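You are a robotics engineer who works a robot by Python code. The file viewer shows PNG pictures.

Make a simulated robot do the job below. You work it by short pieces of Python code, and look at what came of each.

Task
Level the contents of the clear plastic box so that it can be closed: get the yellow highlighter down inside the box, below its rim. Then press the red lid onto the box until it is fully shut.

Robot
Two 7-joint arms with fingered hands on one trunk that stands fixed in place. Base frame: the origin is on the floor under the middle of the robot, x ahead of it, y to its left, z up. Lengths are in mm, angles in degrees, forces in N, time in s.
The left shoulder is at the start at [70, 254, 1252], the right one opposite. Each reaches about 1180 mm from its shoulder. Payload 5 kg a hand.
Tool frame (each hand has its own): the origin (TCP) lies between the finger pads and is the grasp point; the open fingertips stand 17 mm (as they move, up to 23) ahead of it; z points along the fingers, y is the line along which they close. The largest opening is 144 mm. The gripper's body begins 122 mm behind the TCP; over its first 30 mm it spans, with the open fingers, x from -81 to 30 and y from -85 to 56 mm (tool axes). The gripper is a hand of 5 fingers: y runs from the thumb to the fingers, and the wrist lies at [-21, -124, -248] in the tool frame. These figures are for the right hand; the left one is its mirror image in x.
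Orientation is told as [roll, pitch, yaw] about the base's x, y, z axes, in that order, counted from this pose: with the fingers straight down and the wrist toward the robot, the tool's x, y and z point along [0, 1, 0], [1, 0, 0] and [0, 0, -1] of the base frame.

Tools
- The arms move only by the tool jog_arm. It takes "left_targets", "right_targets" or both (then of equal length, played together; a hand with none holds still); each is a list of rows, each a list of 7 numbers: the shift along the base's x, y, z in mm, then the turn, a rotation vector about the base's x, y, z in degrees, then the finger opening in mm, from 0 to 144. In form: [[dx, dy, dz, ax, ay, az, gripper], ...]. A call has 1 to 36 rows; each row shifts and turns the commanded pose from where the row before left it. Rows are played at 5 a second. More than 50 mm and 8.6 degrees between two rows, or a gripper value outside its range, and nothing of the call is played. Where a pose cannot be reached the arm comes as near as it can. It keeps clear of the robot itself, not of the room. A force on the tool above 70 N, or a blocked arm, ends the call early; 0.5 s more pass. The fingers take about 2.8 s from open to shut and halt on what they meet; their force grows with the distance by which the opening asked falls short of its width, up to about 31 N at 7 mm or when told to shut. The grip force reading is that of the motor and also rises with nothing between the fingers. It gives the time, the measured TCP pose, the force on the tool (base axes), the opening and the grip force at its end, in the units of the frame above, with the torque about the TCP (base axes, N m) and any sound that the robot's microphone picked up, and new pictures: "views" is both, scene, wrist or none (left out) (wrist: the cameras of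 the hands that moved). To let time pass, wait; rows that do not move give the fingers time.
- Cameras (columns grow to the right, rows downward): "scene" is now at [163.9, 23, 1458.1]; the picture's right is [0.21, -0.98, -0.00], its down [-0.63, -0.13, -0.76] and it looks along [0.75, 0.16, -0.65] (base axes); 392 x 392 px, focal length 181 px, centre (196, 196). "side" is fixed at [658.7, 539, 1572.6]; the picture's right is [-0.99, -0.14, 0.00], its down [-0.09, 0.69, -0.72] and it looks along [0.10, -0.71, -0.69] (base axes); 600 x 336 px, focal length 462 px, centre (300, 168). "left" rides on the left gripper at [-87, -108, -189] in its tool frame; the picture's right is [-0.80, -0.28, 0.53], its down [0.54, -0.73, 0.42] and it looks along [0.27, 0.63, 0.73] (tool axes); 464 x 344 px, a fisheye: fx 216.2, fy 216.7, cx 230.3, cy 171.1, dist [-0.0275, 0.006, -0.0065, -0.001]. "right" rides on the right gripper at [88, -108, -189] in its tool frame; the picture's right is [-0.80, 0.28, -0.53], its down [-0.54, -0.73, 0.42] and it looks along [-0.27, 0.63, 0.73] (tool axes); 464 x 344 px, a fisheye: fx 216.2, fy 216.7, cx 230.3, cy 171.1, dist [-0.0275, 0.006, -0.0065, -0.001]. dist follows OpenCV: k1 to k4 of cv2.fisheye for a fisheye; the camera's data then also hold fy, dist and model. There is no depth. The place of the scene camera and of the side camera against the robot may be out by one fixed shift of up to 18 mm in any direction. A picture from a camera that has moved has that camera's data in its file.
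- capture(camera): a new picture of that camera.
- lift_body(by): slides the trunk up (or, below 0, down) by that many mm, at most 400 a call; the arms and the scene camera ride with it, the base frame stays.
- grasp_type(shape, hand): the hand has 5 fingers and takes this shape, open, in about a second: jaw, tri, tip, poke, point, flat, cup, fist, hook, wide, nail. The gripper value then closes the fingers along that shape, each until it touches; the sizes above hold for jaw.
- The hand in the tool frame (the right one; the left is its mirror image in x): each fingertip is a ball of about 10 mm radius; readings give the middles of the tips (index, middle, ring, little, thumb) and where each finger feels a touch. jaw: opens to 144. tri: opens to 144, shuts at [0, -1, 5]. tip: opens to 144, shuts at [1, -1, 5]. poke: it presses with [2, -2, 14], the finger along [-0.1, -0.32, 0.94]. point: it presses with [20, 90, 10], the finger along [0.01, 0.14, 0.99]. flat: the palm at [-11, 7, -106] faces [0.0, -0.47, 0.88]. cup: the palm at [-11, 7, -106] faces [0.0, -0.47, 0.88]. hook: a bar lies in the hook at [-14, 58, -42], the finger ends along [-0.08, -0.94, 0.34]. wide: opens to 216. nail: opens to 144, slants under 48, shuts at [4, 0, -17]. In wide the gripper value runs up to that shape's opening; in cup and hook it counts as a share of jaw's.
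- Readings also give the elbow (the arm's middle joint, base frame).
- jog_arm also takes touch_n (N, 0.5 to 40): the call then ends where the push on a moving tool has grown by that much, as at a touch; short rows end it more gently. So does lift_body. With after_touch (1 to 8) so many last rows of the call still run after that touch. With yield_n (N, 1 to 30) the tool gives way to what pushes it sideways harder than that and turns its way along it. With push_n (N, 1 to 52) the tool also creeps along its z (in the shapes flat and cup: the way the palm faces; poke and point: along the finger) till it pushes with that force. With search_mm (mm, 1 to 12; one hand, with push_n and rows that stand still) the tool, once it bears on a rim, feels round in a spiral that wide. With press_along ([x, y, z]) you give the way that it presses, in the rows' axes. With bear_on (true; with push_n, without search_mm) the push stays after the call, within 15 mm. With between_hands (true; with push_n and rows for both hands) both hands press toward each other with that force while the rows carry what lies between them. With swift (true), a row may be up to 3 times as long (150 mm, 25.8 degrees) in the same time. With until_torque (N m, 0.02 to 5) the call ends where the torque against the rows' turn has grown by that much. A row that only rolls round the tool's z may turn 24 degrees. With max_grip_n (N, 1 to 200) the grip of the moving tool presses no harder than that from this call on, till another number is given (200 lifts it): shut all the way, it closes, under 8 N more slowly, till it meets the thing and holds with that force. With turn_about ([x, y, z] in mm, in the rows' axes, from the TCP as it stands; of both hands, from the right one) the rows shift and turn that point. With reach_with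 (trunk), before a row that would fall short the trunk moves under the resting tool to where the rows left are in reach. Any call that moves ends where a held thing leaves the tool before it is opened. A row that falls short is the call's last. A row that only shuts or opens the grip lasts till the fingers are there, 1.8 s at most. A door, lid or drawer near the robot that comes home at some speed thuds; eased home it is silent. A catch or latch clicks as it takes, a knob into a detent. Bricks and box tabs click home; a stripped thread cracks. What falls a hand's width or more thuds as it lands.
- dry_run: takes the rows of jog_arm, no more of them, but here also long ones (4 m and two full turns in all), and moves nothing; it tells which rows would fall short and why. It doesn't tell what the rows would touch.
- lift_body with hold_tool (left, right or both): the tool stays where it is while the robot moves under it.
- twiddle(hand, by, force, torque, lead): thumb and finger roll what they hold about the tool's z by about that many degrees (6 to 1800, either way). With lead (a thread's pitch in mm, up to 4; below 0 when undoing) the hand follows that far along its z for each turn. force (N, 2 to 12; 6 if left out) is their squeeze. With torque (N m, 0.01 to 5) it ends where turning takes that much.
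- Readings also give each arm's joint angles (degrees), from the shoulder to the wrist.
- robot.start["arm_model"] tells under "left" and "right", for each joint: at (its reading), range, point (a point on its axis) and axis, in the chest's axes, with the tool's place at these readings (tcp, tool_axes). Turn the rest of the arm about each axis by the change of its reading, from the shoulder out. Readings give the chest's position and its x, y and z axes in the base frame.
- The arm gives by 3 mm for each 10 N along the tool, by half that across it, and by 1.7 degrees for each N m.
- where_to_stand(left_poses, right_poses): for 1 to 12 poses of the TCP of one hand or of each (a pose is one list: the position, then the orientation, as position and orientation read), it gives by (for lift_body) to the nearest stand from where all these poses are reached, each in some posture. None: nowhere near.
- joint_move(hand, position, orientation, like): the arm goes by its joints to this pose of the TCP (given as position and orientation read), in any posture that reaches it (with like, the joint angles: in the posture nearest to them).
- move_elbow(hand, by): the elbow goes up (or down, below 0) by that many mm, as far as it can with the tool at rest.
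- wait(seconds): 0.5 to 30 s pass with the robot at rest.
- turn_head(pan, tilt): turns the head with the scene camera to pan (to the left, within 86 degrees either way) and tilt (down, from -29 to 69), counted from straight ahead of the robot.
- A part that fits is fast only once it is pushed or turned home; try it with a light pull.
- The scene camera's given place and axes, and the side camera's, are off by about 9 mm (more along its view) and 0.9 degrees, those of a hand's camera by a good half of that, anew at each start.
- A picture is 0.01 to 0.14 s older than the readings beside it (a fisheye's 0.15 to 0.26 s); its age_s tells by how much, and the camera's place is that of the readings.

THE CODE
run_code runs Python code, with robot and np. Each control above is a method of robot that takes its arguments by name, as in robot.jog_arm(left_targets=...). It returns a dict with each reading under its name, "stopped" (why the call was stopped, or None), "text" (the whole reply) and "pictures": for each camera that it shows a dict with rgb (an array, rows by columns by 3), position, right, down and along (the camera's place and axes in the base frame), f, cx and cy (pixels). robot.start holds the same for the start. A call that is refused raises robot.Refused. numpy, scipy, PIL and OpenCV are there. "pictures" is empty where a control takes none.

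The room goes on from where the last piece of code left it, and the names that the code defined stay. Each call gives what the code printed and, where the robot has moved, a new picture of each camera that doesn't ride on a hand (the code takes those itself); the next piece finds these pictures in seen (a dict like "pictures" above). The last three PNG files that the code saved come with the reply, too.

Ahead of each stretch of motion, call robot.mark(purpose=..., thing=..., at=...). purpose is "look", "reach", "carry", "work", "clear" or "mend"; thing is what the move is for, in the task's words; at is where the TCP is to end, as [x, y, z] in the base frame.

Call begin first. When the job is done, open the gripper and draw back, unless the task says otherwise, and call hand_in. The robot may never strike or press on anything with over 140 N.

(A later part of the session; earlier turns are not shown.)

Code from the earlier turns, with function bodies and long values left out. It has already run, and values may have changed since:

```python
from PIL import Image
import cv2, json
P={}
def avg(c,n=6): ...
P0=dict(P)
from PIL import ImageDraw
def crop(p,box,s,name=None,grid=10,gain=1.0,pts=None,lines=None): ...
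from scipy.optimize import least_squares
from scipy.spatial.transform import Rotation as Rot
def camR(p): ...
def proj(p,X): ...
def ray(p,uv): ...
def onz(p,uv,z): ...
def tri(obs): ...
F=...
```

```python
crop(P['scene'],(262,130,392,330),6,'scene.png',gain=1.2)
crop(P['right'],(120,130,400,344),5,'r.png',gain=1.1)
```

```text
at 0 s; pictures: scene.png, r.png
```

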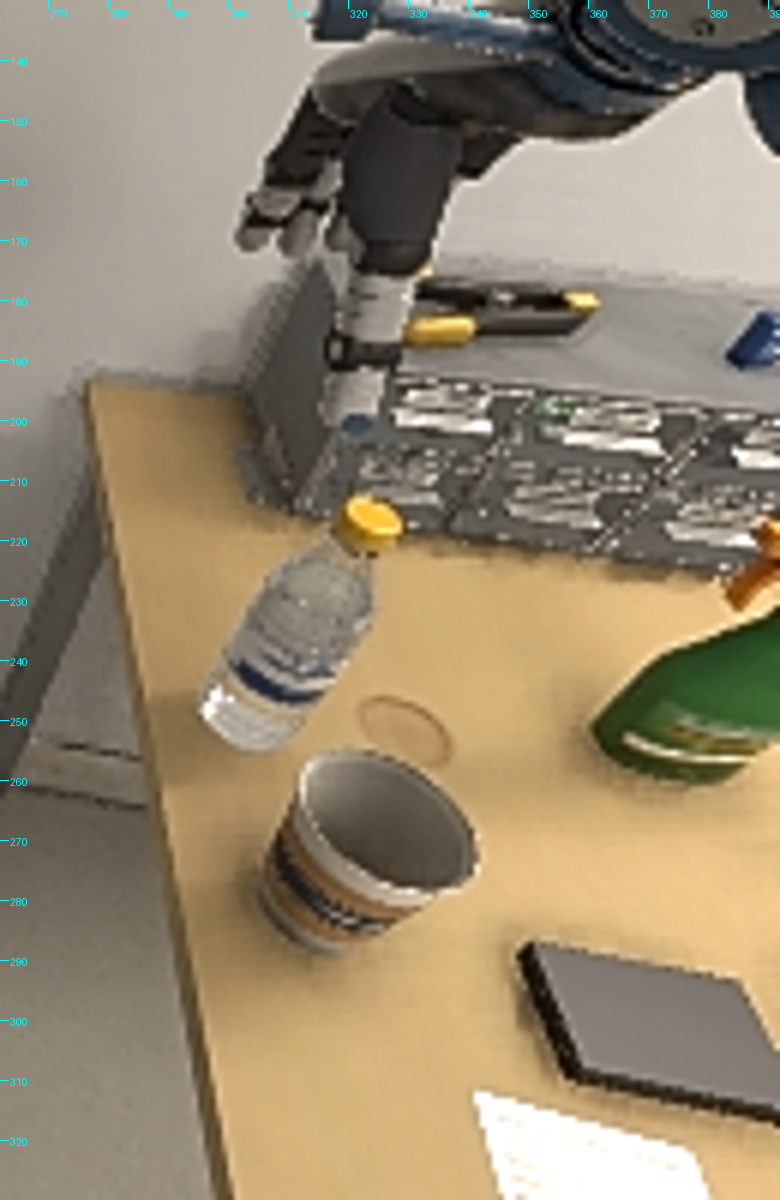

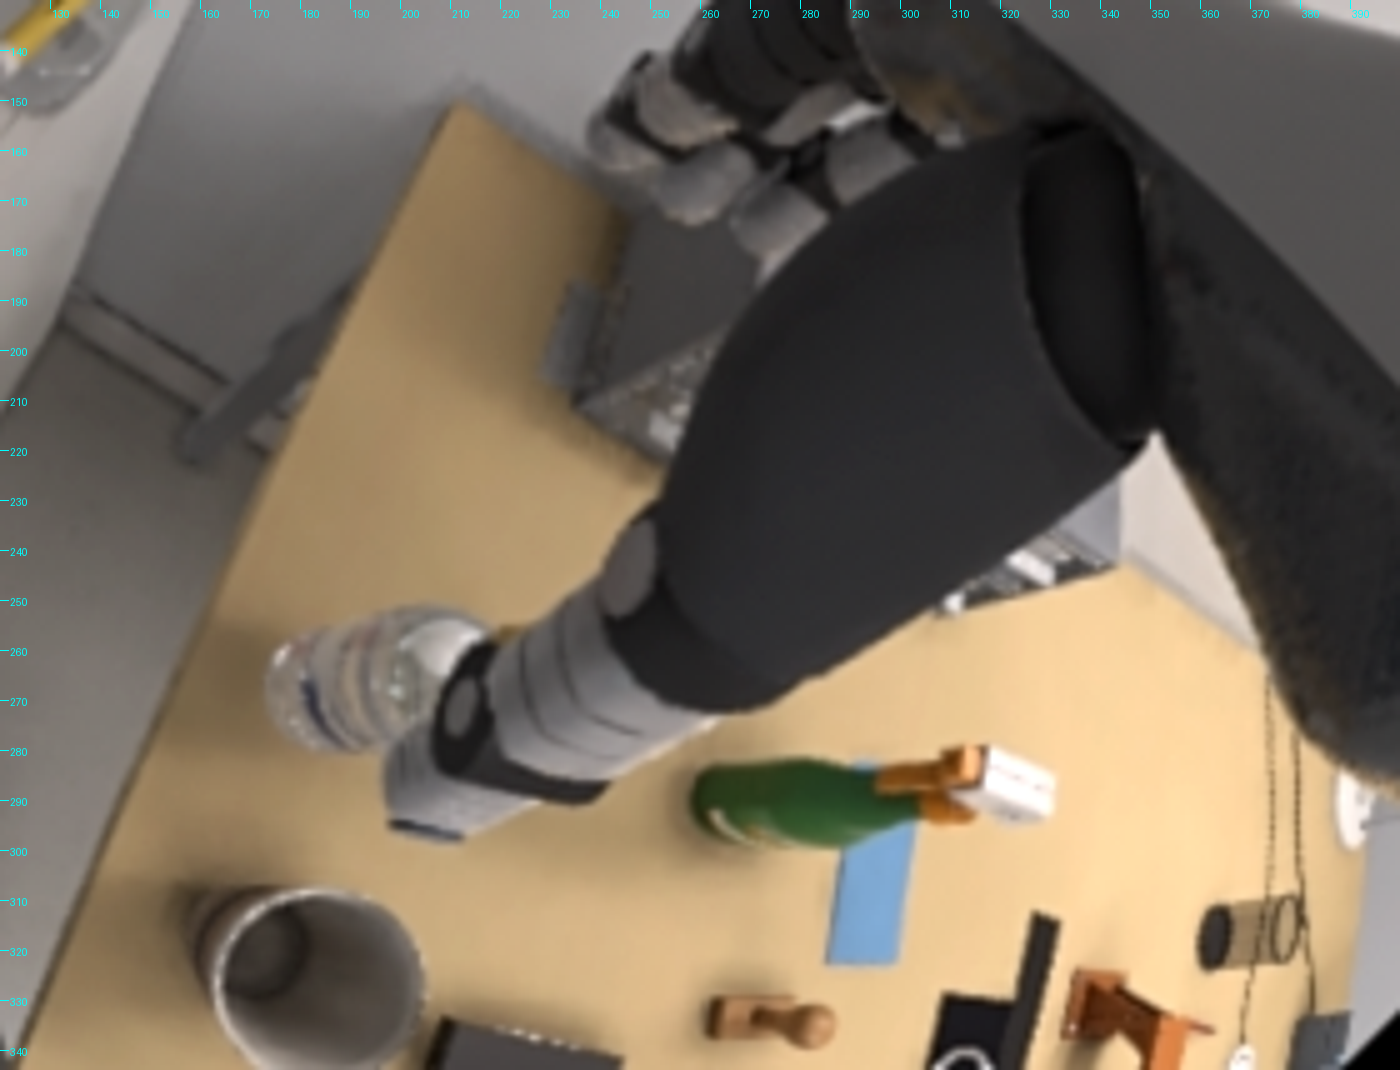

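```python
R0=np.array([[0,1,0],[1,0,0],[0,0,-1.]]).T
def toolR(o): return Rot.from_euler('xyz',o,degrees=True).as_matrix()@R0
def tips(r,h): return np.array(r[h+'_position'])+np.array(r[h+'_fingertips'])@toolR(r[h+'_orientation']).T
S=robot.start
F.update({
'cab_far':{'left':(331,50.8),'right':(169.5,107),'scene':(245.5,182.3),'side':(133.3,211)},
'seam':{'left':(421.7,123),'right':(87.6,216),'scene':(244,235.5),'side':(316,231)},
'doortop':{'left':(426.3,128),'right':(83.5,222.5),'scene':(243.6,238.7),'side':(324.7,232.8)},
'doorbot':{'left':(393.5,208),'right':(97,252),'scene':(227.3,302.3)},
'trayFR':{'left':(267.5,80),'right':(104.5,55),'scene':(201.8,171)},
'trayFL':{'left':(203,127.5),'right':(61.5,30),'scene':(162.3,166.8)},
'p1FR':{'left':(245.6,119.6),'right':(72.8,57.5),'scene':(180.3,178.8)},
'p1FL':{'left':(218.5,139),'right':(56.3,47.5),'scene':(164,177.8)},
'p1NL':{'left':(233.7,172.7),'right':(25,70),'scene':(155,193)},
'p2FL':{'left':(249.4,118.4),'right':(73.3,60.5),'scene':(181.8,180.5)},
'p2NL':{'left':(266.6,153.4),'right':(38,84),'scene':(173.3,196)},
'table':{'left':(367.5,43),'right':(211.5,150),'scene':(276.8,193.2),'side':(166.5,170)},
'mid':{'left':(295.6,214.6),'scene':(158.5,221.5)},
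'cap':{'side':(321,96.5),'scene':(324.2,216.3)},
'cup':{'side':(378.3,135),'scene':(326.5,266.7),'right':(184,327)},
'b1':{'side':(348.7,71),'right':(299.3,322.7)},'b2':{'side':(349.7,83.3),'right':(285.2,322.7)},
'w1':{'side':(409.7,131),'scene':(377.5,321.5)},'w2':{'side':(408,155.5),'scene':(340.7,311.8)},
'case':{'side':(377,111),'scene':(385,293.3)},
'knob':{'side':(365.5,78.5),'right':(282.5,335)},
})
F.pop('lidc')
tr=tips(S,'right');tl=tips(S,'left')
K=[(tr[4],'side',(356,68.5)),(tr[4],'scene',(321.3,198)),(tr[0],'side',(271.5,65)),(tr[0],'scene',(304,169)),(tr[1],'scene',(311.3,169.5)),(tl[4],'scene',(122,199.5)),(tl[0],'scene',(145.5,171.5)),(tl[1],'scene',(140.5,171))]
for X,c,uv in K: print(c,proj(P[c],X)[0]-uv)
print('right cam tips',proj(P['right'],tr)); print('left cam tips',proj(P['left'],tl))
def adj(p,d):
    q=dict(p); R=camR(p); R2=Rot.from_rotvec(np.radians(d[3:6])).as_matrix()@R
    q['position']=p['position']+R.T@d[:3]; q['right'],q['down'],q['along']=R2; return q
cams=['scene','side','left','right']
sig={'scene':[8,8,10,.6,.6,.6],'side':[8,8,10,.6,.6,.6],'left':[2.5,2.5,4,.35,.35,.35],'right':[2.5,2.5,4,.35,.35,.35]}
names=list(F)
x0=np.r_[np.zeros(24),np.concatenate([tri([(P[c],uv) for c,uv in F[k].items()])[0] for k in names])]
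def res(x):
    Q={c:adj(P[c],x[6*i:6*i+6]) for i,c in enumerate(cams)}
    r=[x[6*i:6*i+6]/sig[c] for i,c in enumerate(cams)]
    for j,k in enumerate(names):
        for c,uv in F[k].items(): r.append((proj(Q[c],x[24+3*j:27+3*j])[0]-uv)/0.5)
    for X,c,uv in K: r.append((proj(Q[c],X)[0]-uv)/0.8)
    return np.concatenate(r)
s=least_squares(res,x0,loss='soft_l1')
D={c:s.x[6*i:6*i+6] for i,c in enumerate(cams)}
Q={c:adj(P[c],D[c]) for c in cams}
for c in cams: print(c,D[c].round(2).tolist())
for j,k in enumerate(names):
    X=s.x[24+3*j:27+3*j]; print(k,X,[(proj(Q[c],X)[0]-uv).round(1).tolist() for c,uv in F[k].items()])
for X,c,uv in K: print(c,proj(Q[c],X)[0]-uv)
```

```text
side [4.4 5.4]
scene [-11.3   1.5]
side [4.  5.4]
scene [-8.   2.4]
scene [-8.6  2.8]
scene [-3.5  0. ]
scene [-2.9  2.1]
scene [-3.7  1.7]
right cam tips [[240.3 162.3]
 [254.2 172.3]
 [270.1 179.5]
 [294.3 182.2]
 [202.1 290.1]]
left cam tips [[221.3 162.2]
 [206.3 171.8]
 [191.4 179.4]
 [165.7 180.9]
 [258.  288.8]]
scene [-6.38, 2.15, 17.13, 0.14, 0.97, -0.2]
side [3.72, 12.96, -4.06, -0.12, -0.25, -0.08]
left [0.19, -0.93, 10.16, 0.66, -0.03, 0.06]
right [-3.48, 7.31, 0.42, 0.06, 0.17, -0.23]
pen_y [979.4 -48.5 869.4] [[-0.2, -0.3], [-0.0, 0.1], [-0.2, 0.1], [-0.2, 0.5]]
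pen_w [854.3 -36.5 867.6] [[0.1, 0.1], [-0.2, -0.1], [-0.0, 0.4], [0.1, -0.7]]
ring [937.3 -45.3 868.2] [[-0.3, -0.4], [0.3, 0.6], [-0.2, -0.1]]
cab_far [1101.   -59.6  799.3] [[-0.0, 0.2], [0.2, -0.1], [0.1, -0.3], [0.1, 0.1]]
seam [698.7 -58.6 797.8] [[-0.0, -0.4], [0.1, 0.0], [0.1, -0.2], [0.3, 0.5]]
doortop [680.8 -57.7 797.1] [[-0.2, -0.1], [-0.1, 0.1], [0.2, -0.0], [0.0, 0.1]]
doorbot [681.2 -61.   79.4] [[0.0, 0.2], [-0.1, -0.3], [0.6, 0.0]]
trayFR [1066.9  203.8  865. ] [[-0.1, -0.2], [-0.0, 0.1], [-0.2, 0.1]]
trayFL [1071.6  454.6  859.7] [[-0.0, -0.3], [0.0, 0.1], [-0.4, 0.4]]
p1FR [1043.4  332.2  805.1] [[-0.1, -0.2], [-0.1, 0.1], [-0.0, 0.5]]
p1FL [1043.2  439.8  803.5] [[0.3, 0.1], [0.1, -0.1], [-0.3, -0.3]]
p1NL [893.  435.5 802.6] [[-0.0, 0.2], [0.0, 0.0], [0.2, -0.3]]
p2FL [1037.   320.   803.2] [[0.2, 0.3], [0.1, -0.3], [0.1, -0.2]]
p2NL [886.3 328.7 801.7] [[0.1, -0.1], [0.0, 0.1], [-0.4, -0.0]]
table [1106.9 -253.5  737.8] [[0.0, -0.1], [0.1, -0.0], [-0.2, 0.2], [0.0, 0.0]]
mid [698.2 337.7 798.6] [[-0.1, 0.2], [0.4, -0.1]]
cap [ 720.3 -321.2  955.4] [[0.1, 0.3], [0.3, -0.5]]
cup [ 578.7 -330.3  851. ] [[-0.1, 0.0], [0.2, -0.0], [-0.1, 0.0]]
b1 [ 668.7 -805.2  729.6] [[-0.2, -0.1], [-0.1, 0.2]]
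b2 [ 660.2 -727.1  732.2] [[0.1, 0.1], [0.1, -0.2]]
w1 [ 479.7 -496.3  741.6] [[-0.1, -0.3], [-0.3, 0.3]]
w2 [ 487.3 -392.9  739.1] [[-0.0, -0.0], [-0.0, 0.0]]
case [ 574.1 -553.   759.5] [[-0.1, -0.2], [-0.1, 0.2]]
knob [ 613.8 -660.9  796.7] [[0.1, 0.0], [0.0, -0.1]]
side [-0.   0.1]
scene [-1.2  0. ]
side [0.1 0.3]
scene [0.4 0.1]
scene [0.1 0.5]
scene [-0.2 -0.7]
scene [0.7 0.8]
scene [-0.2  0.4]
at 0 s; pictures: none, as the robot has not moved
```

```python
def rect(p,z,xr,yr,s=4,gain=1.3,grid=20,contrast=None):
    # top view: up = +x, left = +y
    xs=np.arange(xr[1],xr[0],-1/s); ys=np.arange(yr[1],yr[0],-1/s)
    YY,XX=np.meshgrid(ys,xs)
    uv=proj(p,np.c_[XX.ravel(),YY.ravel(),np.full(XX.size,z)])-0.5
    im=cv2.remap(p['rgb'],uv[:,0].reshape(XX.shape).astype(np.float32),uv[:,1].reshape(XX.shape).astype(np.float32),cv2.INTER_CUBIC).astype(float)
    if contrast:
        m=np.median(im); im=(im-m)*contrast+140
    else: im*=gain
    im=Image.fromarray(np.clip(im,0,255).astype(np.uint8)); d=ImageDraw.Draw(im)
    for x in range((int(xr[0])//grid+1)*grid,int(xr[1]),grid):
        d.text((2,(xr[1]-x)*s-5),str(x),fill=(0,0,255))
        for y in range((int(yr[0])//grid+1)*grid,int(yr[1]),grid):
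            a,b=(yr[1]-y)*s,(xr[1]-x)*s; d.line([a-2,b,a+2,b],fill=(0,0,255)); d.line([a,b-2,a,b+2],fill=(0,0,255))
    for y in range((int(yr[0])//grid+1)*grid,int(yr[1]),grid): d.text(((yr[1]-y)*s-8,2),str(y),fill=(0,0,255))
    return im
def tile(ims,n,name):
    w,h=ims[0].size; T=Image.new('RGB',(w*n,h*((len(ims)+n-1)//n)))
    for i,im in enumerate(ims): T.paste(im,((i%n)*w,(i//n)*h))
    T.save(name)
tile([rect(Q[c],860,(830,1000),(-100,130),s=3,contrast=2.5) for c in cams],2,'a.png')
tile([rect(Q[c],812,(720,880),(-40,200),s=3) for c in cams],2,'b.png')
tile([rect(Q[c],800,(830,1000),(-100,130),s=3,contrast=2.5) for c in cams],2,'c.png')
```

```text
at 0 s; pictures: a.png, b.png, c.png
```

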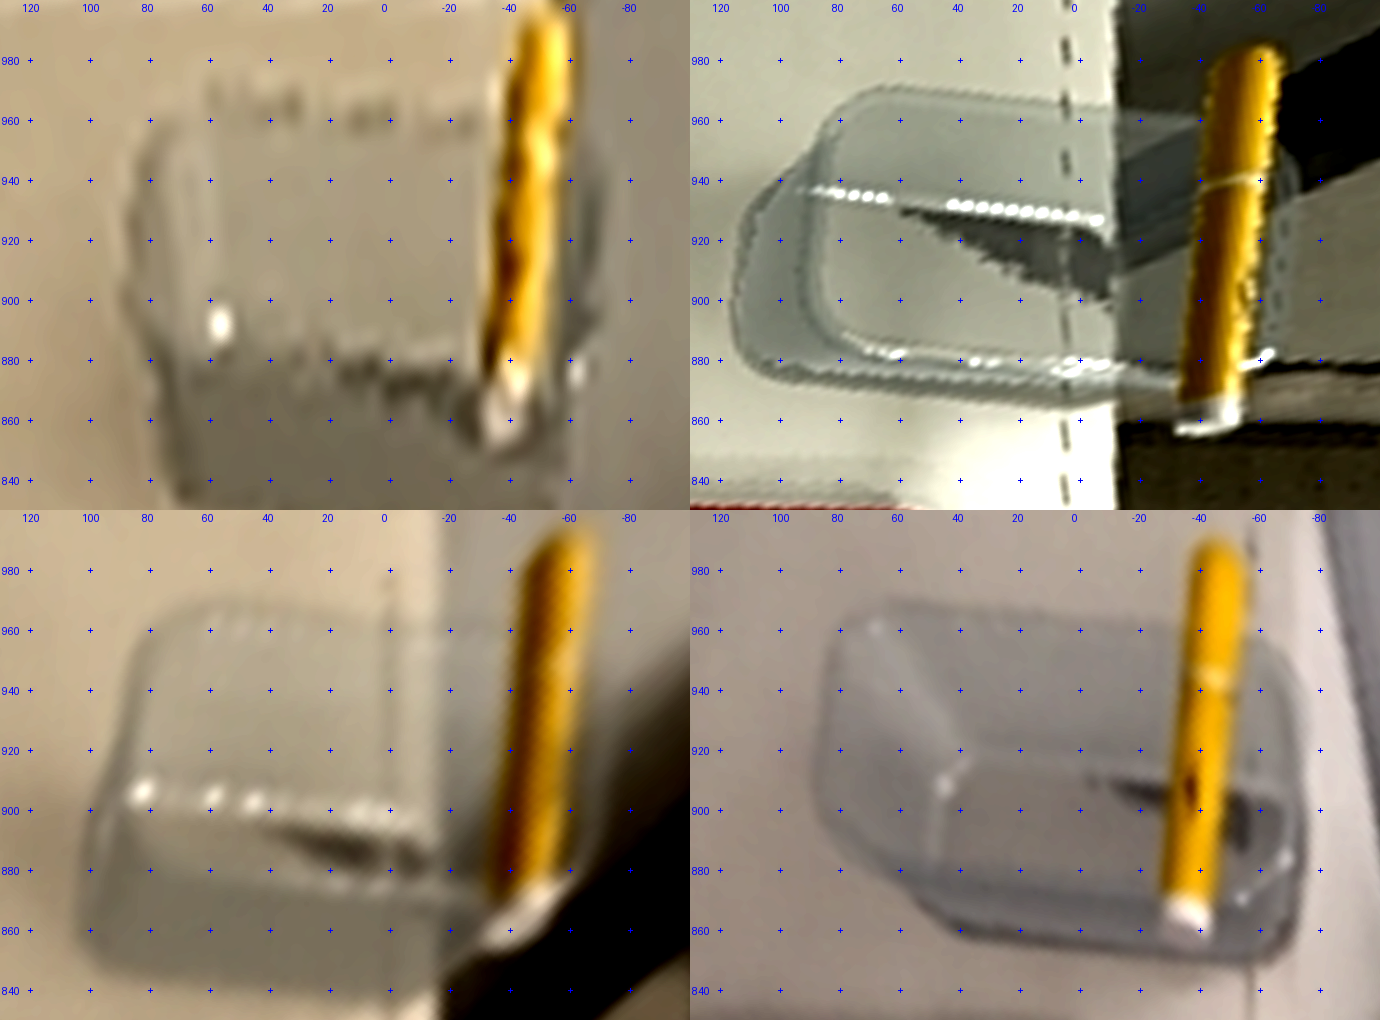

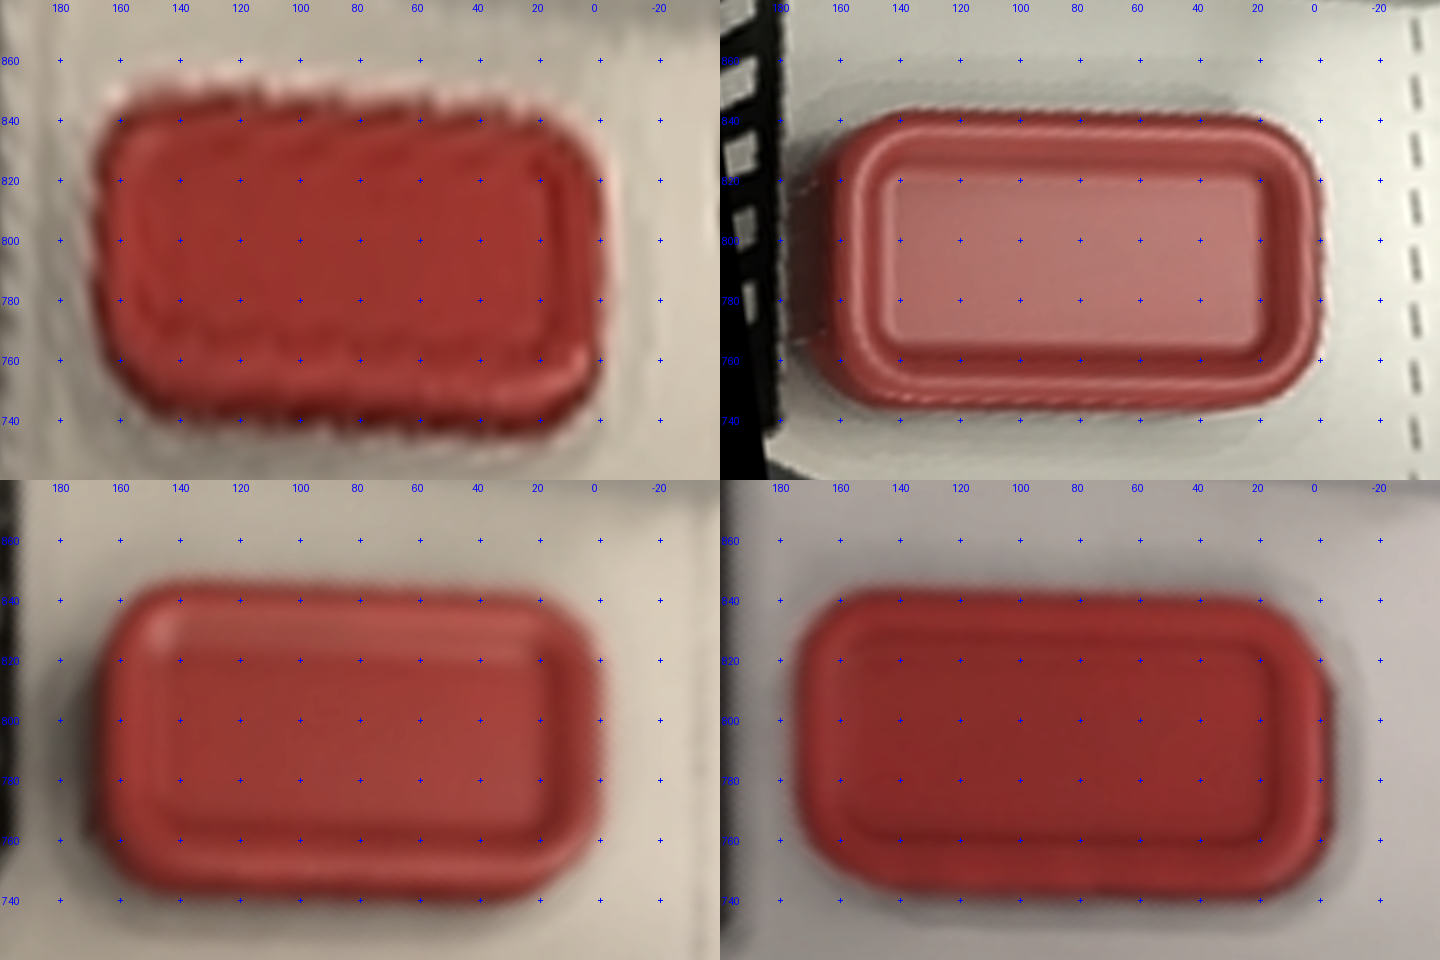

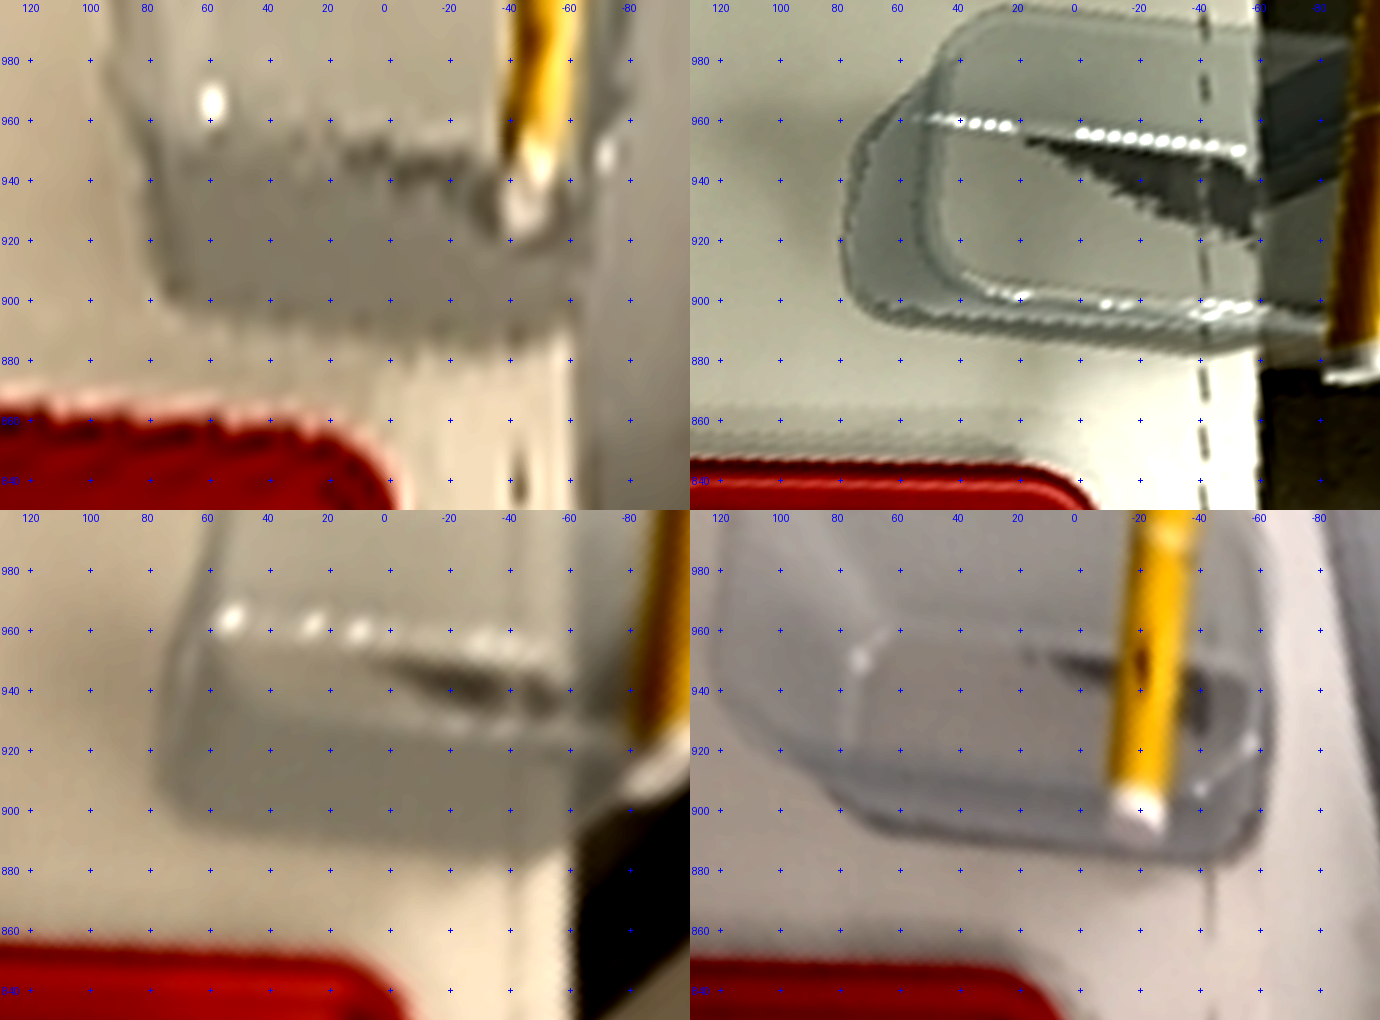

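```python
state=dict(S)
def upd(r):
    for k,v in r.items():
        if k not in('pictures',): state[k]=v
    return r
def rotrow(o0,o1): return np.degrees((Rot.from_euler('xyz',o1,degrees=True)*Rot.from_euler('xyz',o0,degrees=True).inv()).as_rotvec())
def long_rows(p0,o0,W):
    rows=[]
    for p,o,g in W:
        rows.append([*map(float,np.array(p)-p0),*map(float,rotrow(o0,o)),g]); p0=np.array(p,float);o0=o
    return rows
W=[([917,-42,950],[0,0,84.5],34),([917,-42,875],[0,0,84.5],34),([917,-42,910],[0,0,84.5],34),([918,8,910],[0,0,-5],34),([918,8,830],[0,0,-5],34)]
r=robot.dry_run(right_targets=long_rows(np.array(S['right_position']),S['right_orientation'],W)); print(r['text'])
W=[([793,84,900],[0,0,-2],120),([793,84,815],[0,0,-2],120),([793,84,900],[0,0,-2],120),([918,8,900],[0,0,-5],120),([918,8,860],[0,0,-5],120)]
r=robot.dry_run(left_targets=long_rows(np.array(S['left_position']),S['left_orientation'],W)); print(r['text'])
def intool(p,uv,r,h,xt):
    R=toolR(r[h+'_orientation']); o=R.T@(p['position']-r[h+'_position']); d=R.T@ray(p,uv); return o+d*(xt-o[0])/d[0]
for n,uv,xt in [('idx PIP',(280,43.7),18),('idx DIP',(274.3,58.3),18),('idx tip',(271.5,65),9),('th MP',(347.3,36.3),12),('th IP',(353.5,58.3),10),('th tip',(356,68.5),0)]:
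    print(n,intool(Q['side'],uv,S,'right',xt))
```

```text
every row is in reach
right fingertips at the last pose, as now bent (base frame): [[998.0, 10.0, 827.0], [997.0, -15.0, 826.0], [996.0, -38.0, 832.0], [991.0, -60.0, 858.0], [834.0, 15.0, 828.0]]
every row is in reach
left fingertips at the last pose, as now bent (base frame): [[997.0, -8.0, 857.0], [1001.0, 17.0, 856.0], [1003.0, 40.0, 862.0], [1002.0, 62.0, 889.0], [835.0, 15.0, 858.0]]
idx PIP [ 18.   61.4 -48.4]
idx DIP [ 18.   73.4 -16.8]
idx tip [ 9.  81.3  3.9]
th MP [ 12.  -61.9 -68.9]
th IP [ 10.  -76.6 -23.8]
th tip [  0.  -83.2   3.8]
at 0 s; pictures: scene, side
```

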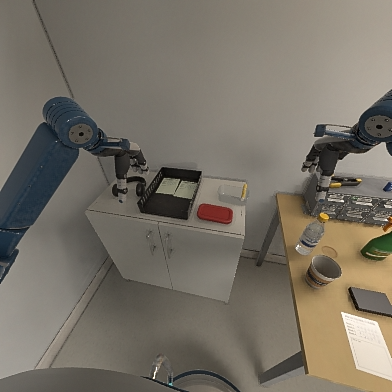

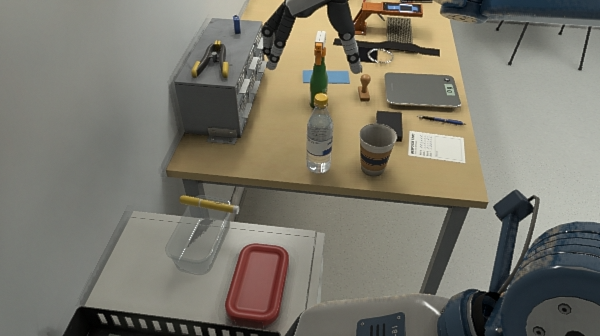

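```python
from scipy.interpolate import CubicSpline, PchipInterpolator
def path(h,W,vmax=32,wmax=7.5,n=None,g0=None,grips=None):
    """W: list of (pos, rpy, grip); flowing path through them with eased ends"""
    p0=np.array(state[h+'_position'],float); R_0=Rot.from_euler('xyz',state[h+'_orientation'],degrees=True)
    g0=G[h] if g0 is None else g0
    K=[np.r_[p0,0,0,0,g0]]
    for p,o,g in W: K.append(np.r_[p,np.degrees((Rot.from_euler('xyz',o,degrees=True)*R_0.inv()).as_rotvec()),g])
    K=np.array(K); d=np.maximum(np.linalg.norm(np.diff(K[:,:3],axis=0),axis=1)/vmax,np.linalg.norm(np.diff(K[:,3:6],axis=0),axis=1)/wmax)+1e-3
    t=np.r_[0,np.cumsum(d)]; f=PchipInterpolator(t/t[-1],K)
    N=n or max(3,int(np.ceil(t[-1]*1.3)))
    while True:
        v=np.minimum(1,np.minimum((np.arange(N)+.7)/(0.22*N+.5),(N-np.arange(N)-.3)/(0.28*N+.5))); u=np.r_[0,np.cumsum(v)]/v.sum()
        X=f(u); rows=[]
        for a,b in zip(X[:-1],X[1:]):
            rv=np.degrees((Rot.from_rotvec(np.radians(b[3:6]))*Rot.from_rotvec(np.radians(a[3:6])).inv()).as_rotvec())
            rows.append([*map(float,b[:3]-a[:3]),*map(float,rv),float(np.clip(b[6],0,144))])
        A=np.array(rows)
        if np.linalg.norm(A[:,:3],axis=1).max()<48 and np.linalg.norm(A[:,3:6],axis=1).max()<8.4: return rows
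        N+=1
G={'left':144,'right':144}
def jog(left=None,right=None,show=True,**kw):
    a={}
    if left is not None: a['left_targets']=left; G['left']=left[-1][6]
    if right is not None: a['right_targets']=right; G['right']=right[-1][6]
    r=upd(robot.jog_arm(**a,**kw))
    if show: print(r['text'])
    return r
def shot(c,n=5):
    p=avg(c,n); return adj(p,D[c]) if c in D else p
robot.mark(purpose='reach',thing='yellow highlighter',at=[917,-42,925])
r=upd(robot.grasp_type(shape='tri',hand='right')); print(r['right_fingertips'])
rows=path('right',[([900,-62,985],[0,0,70],50),([917,-42,925],[0,0,84.5],36)])
print(len(rows)); print(robot.dry_run(right_targets=rows)['text'])
r=jog(right=rows)
A1={c:shot(c) for c in ['right','side','left','scene']}; S1=dict(state)
crop(A1['right'],(100,80,360,300),5,'r.png',gain=1.3,pts=proj(A1['right'],np.r_[tips(state,'right'),[[979.4,-48.5,869.4],[854.3,-36.5,867.6]]]))
crop(A1['side'],(130,90,310,290),6,'side.png',gain=1.2,pts=proj(A1['side'],tips(state,'right')))
```

```text
[[12.7, 81.3, 5.0], [-13.1, 82.3, 5.5], [-37.6, -10.3, -76.1], [-52.2, -12.9, -80.2], [0.7, -83.1, 3.5]]
15
every row is in reach
right fingertips at the last pose, as now bent (base frame): [[910.0, 39.0, 921.0], [936.0, 38.0, 920.0], [952.0, -56.0, 1002.0], [966.0, -61.0, 1007.0], [908.0, -125.0, 923.0]]
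time_s: 5.1
left_position: [629.9, 363.1, 1071.2]
left_orientation: [-0.1, 0.2, -0.1]
left_wrist_force: [0.9, -0.8, 0.3]
left_moment: [0.01, -0.02, 0.0]
left_grip_width: 143.6
left_gripper_force: 0.0
left_shape: jaw
left_fingertips: [[-9.0, 80.9, 5.6], [16.3, 82.5, 5.8], [39.1, 82.1, 0.4], [61.4, 80.0, -27.6], [-0.3, -82.6, 3.3]]
left_joint angles: [36.4, 51.2, -10.6, 129.0, 52.5, -105.8, 37.0]
left_elbow: [276.1, 614.3, 1035.2]
right_position: [915.7, -43.3, 925.0]
right_orientation: [0.3, -0.2, 84.6]
right_wrist_force: [0.2, 1.1, 0.3]
right_moment: [-0.05, 0.01, 0.01]
right_grip_width: 35.6
right_gripper_force: 0.1
right_shape: tri
right_fingertips: [[12.2, 28.2, 5.9], [-11.8, 27.8, 5.0], [-34.1, -9.8, -78.5], [-51.4, -11.8, -87.7], [0.9, -29.1, 3.7]]
right_joint angles: [70.2, 10.8, -47.1, 46.0, 80.7, -82.5, -60.1]
right_elbow: [514.3, -317.7, 1120.3]
right joints allow a turn about the tool's z of: [170.0, -10.0]
trunk travel left (down, up): [-350.0, 590.0]
chest position: [6.2, 1.9, 1252.4]
chest axes: [[1.0, 0.0, -0.0061], [0.0, 1.0, -0.0015], [0.0061, 0.0015, 1.0]]
head pan, tilt: [11.9, 39.9]
at 5 s; pictures: scene, side, r.png, side.png
```

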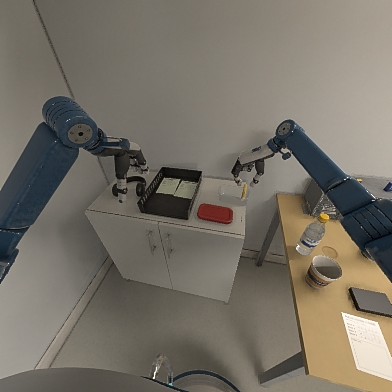

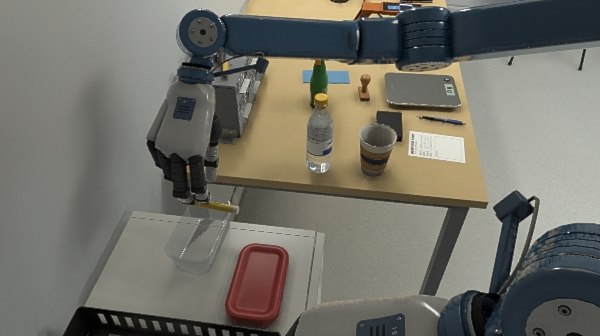

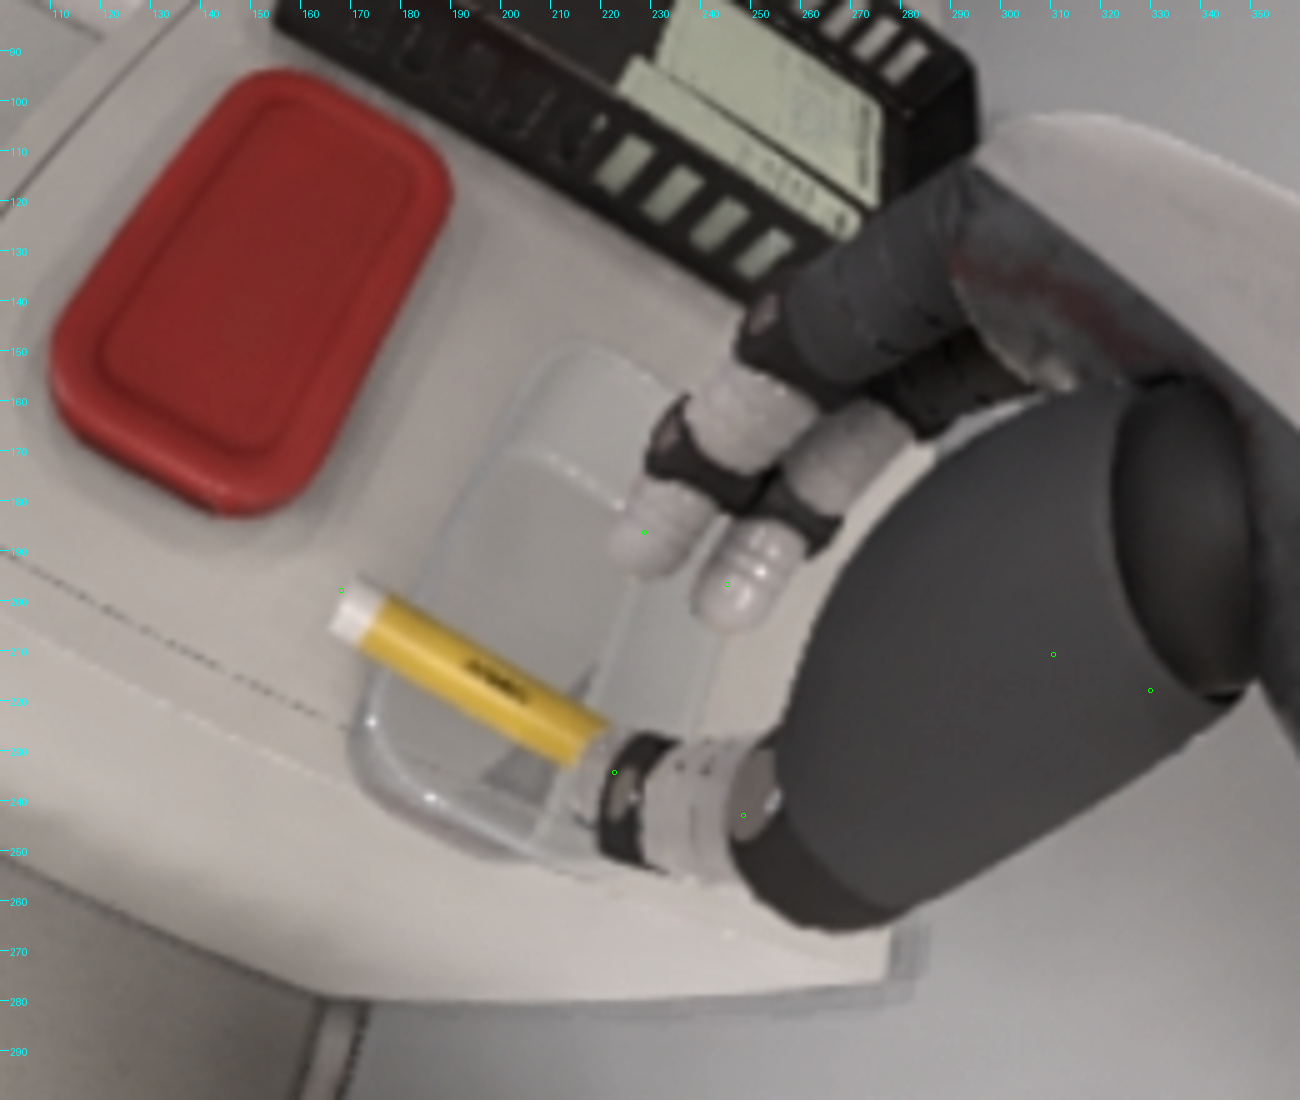

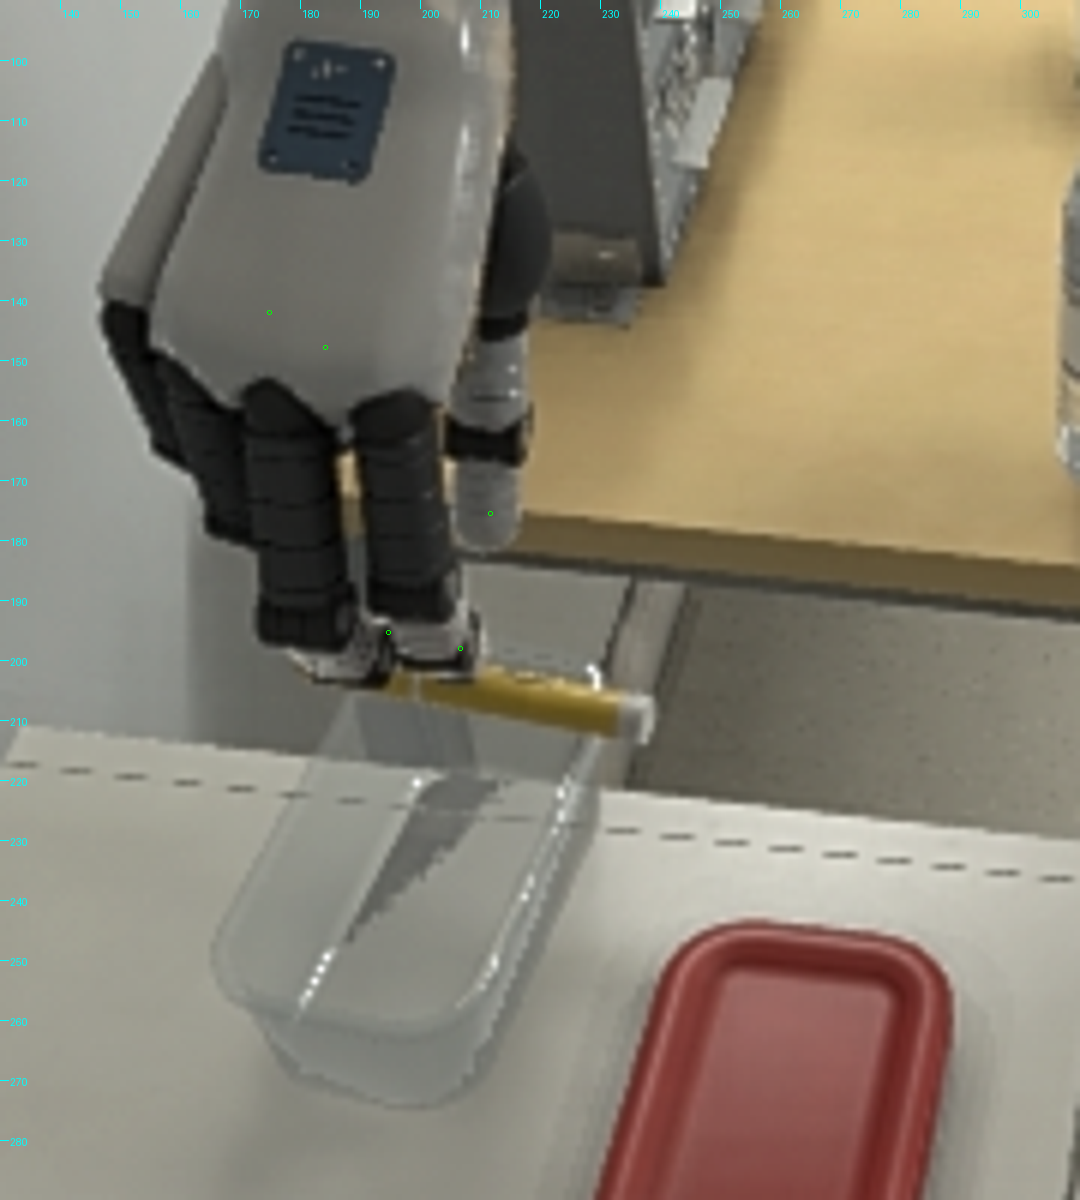

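```python
V={c+'0':(c,P0[c],S) for c in cams}
for c in ['right','side','scene']: V[c+'1']=(c,avg(c,5),dict(state))
PT={k:s.x[24+3*j:27+3*j] for j,k in enumerate(names)}
uv=proj(A1['right'],np.array([PT[k] for k in names]))
for k,u in zip(names,uv): print(k,u)
crop(A1['right'],(30,20,310,290),5,'r.png',gain=1.3,pts=uv)
crop(A1['right'],(155,140,275,260),10,'r2.png',gain=1.4)
crop(A1['scene'],(205,140,295,215),12,'scene.png',gain=1.3,pts=proj(A1['scene'],tips(state,'right')))
```

```text
pen_y [248.7 243.1]
pen_w [168.2 198.2]
ring [223.3 230.6]
cab_far [275.8 273.7]
seam [ 62.6 176.5]
doortop [ 54.6 170.6]
doorbot [ 86.8 241.1]
trayFR [295.3 147.6]
trayFL [293.6  93.7]
p1FR [274.  121.8]
p1FL [275.3 101.6]
p1NL [236.1  75.1]
p2FL [271.5 123.6]
p2NL [226.3  91.5]
table [240.3 360.1]
mid [166.3  55.1]
cap [  9.7 341.9]
cup [-34.9 270.7]
b1 [ 75.6 374.5]
b2 [ 59.9 375.3]
w1 [-20.5 295.1]
w2 [-34.9 270.2]
case [  8.6 336.3]
knob [ 52.4 347.8]
at 5 s; pictures: r.png, r2.png, scene.png
```

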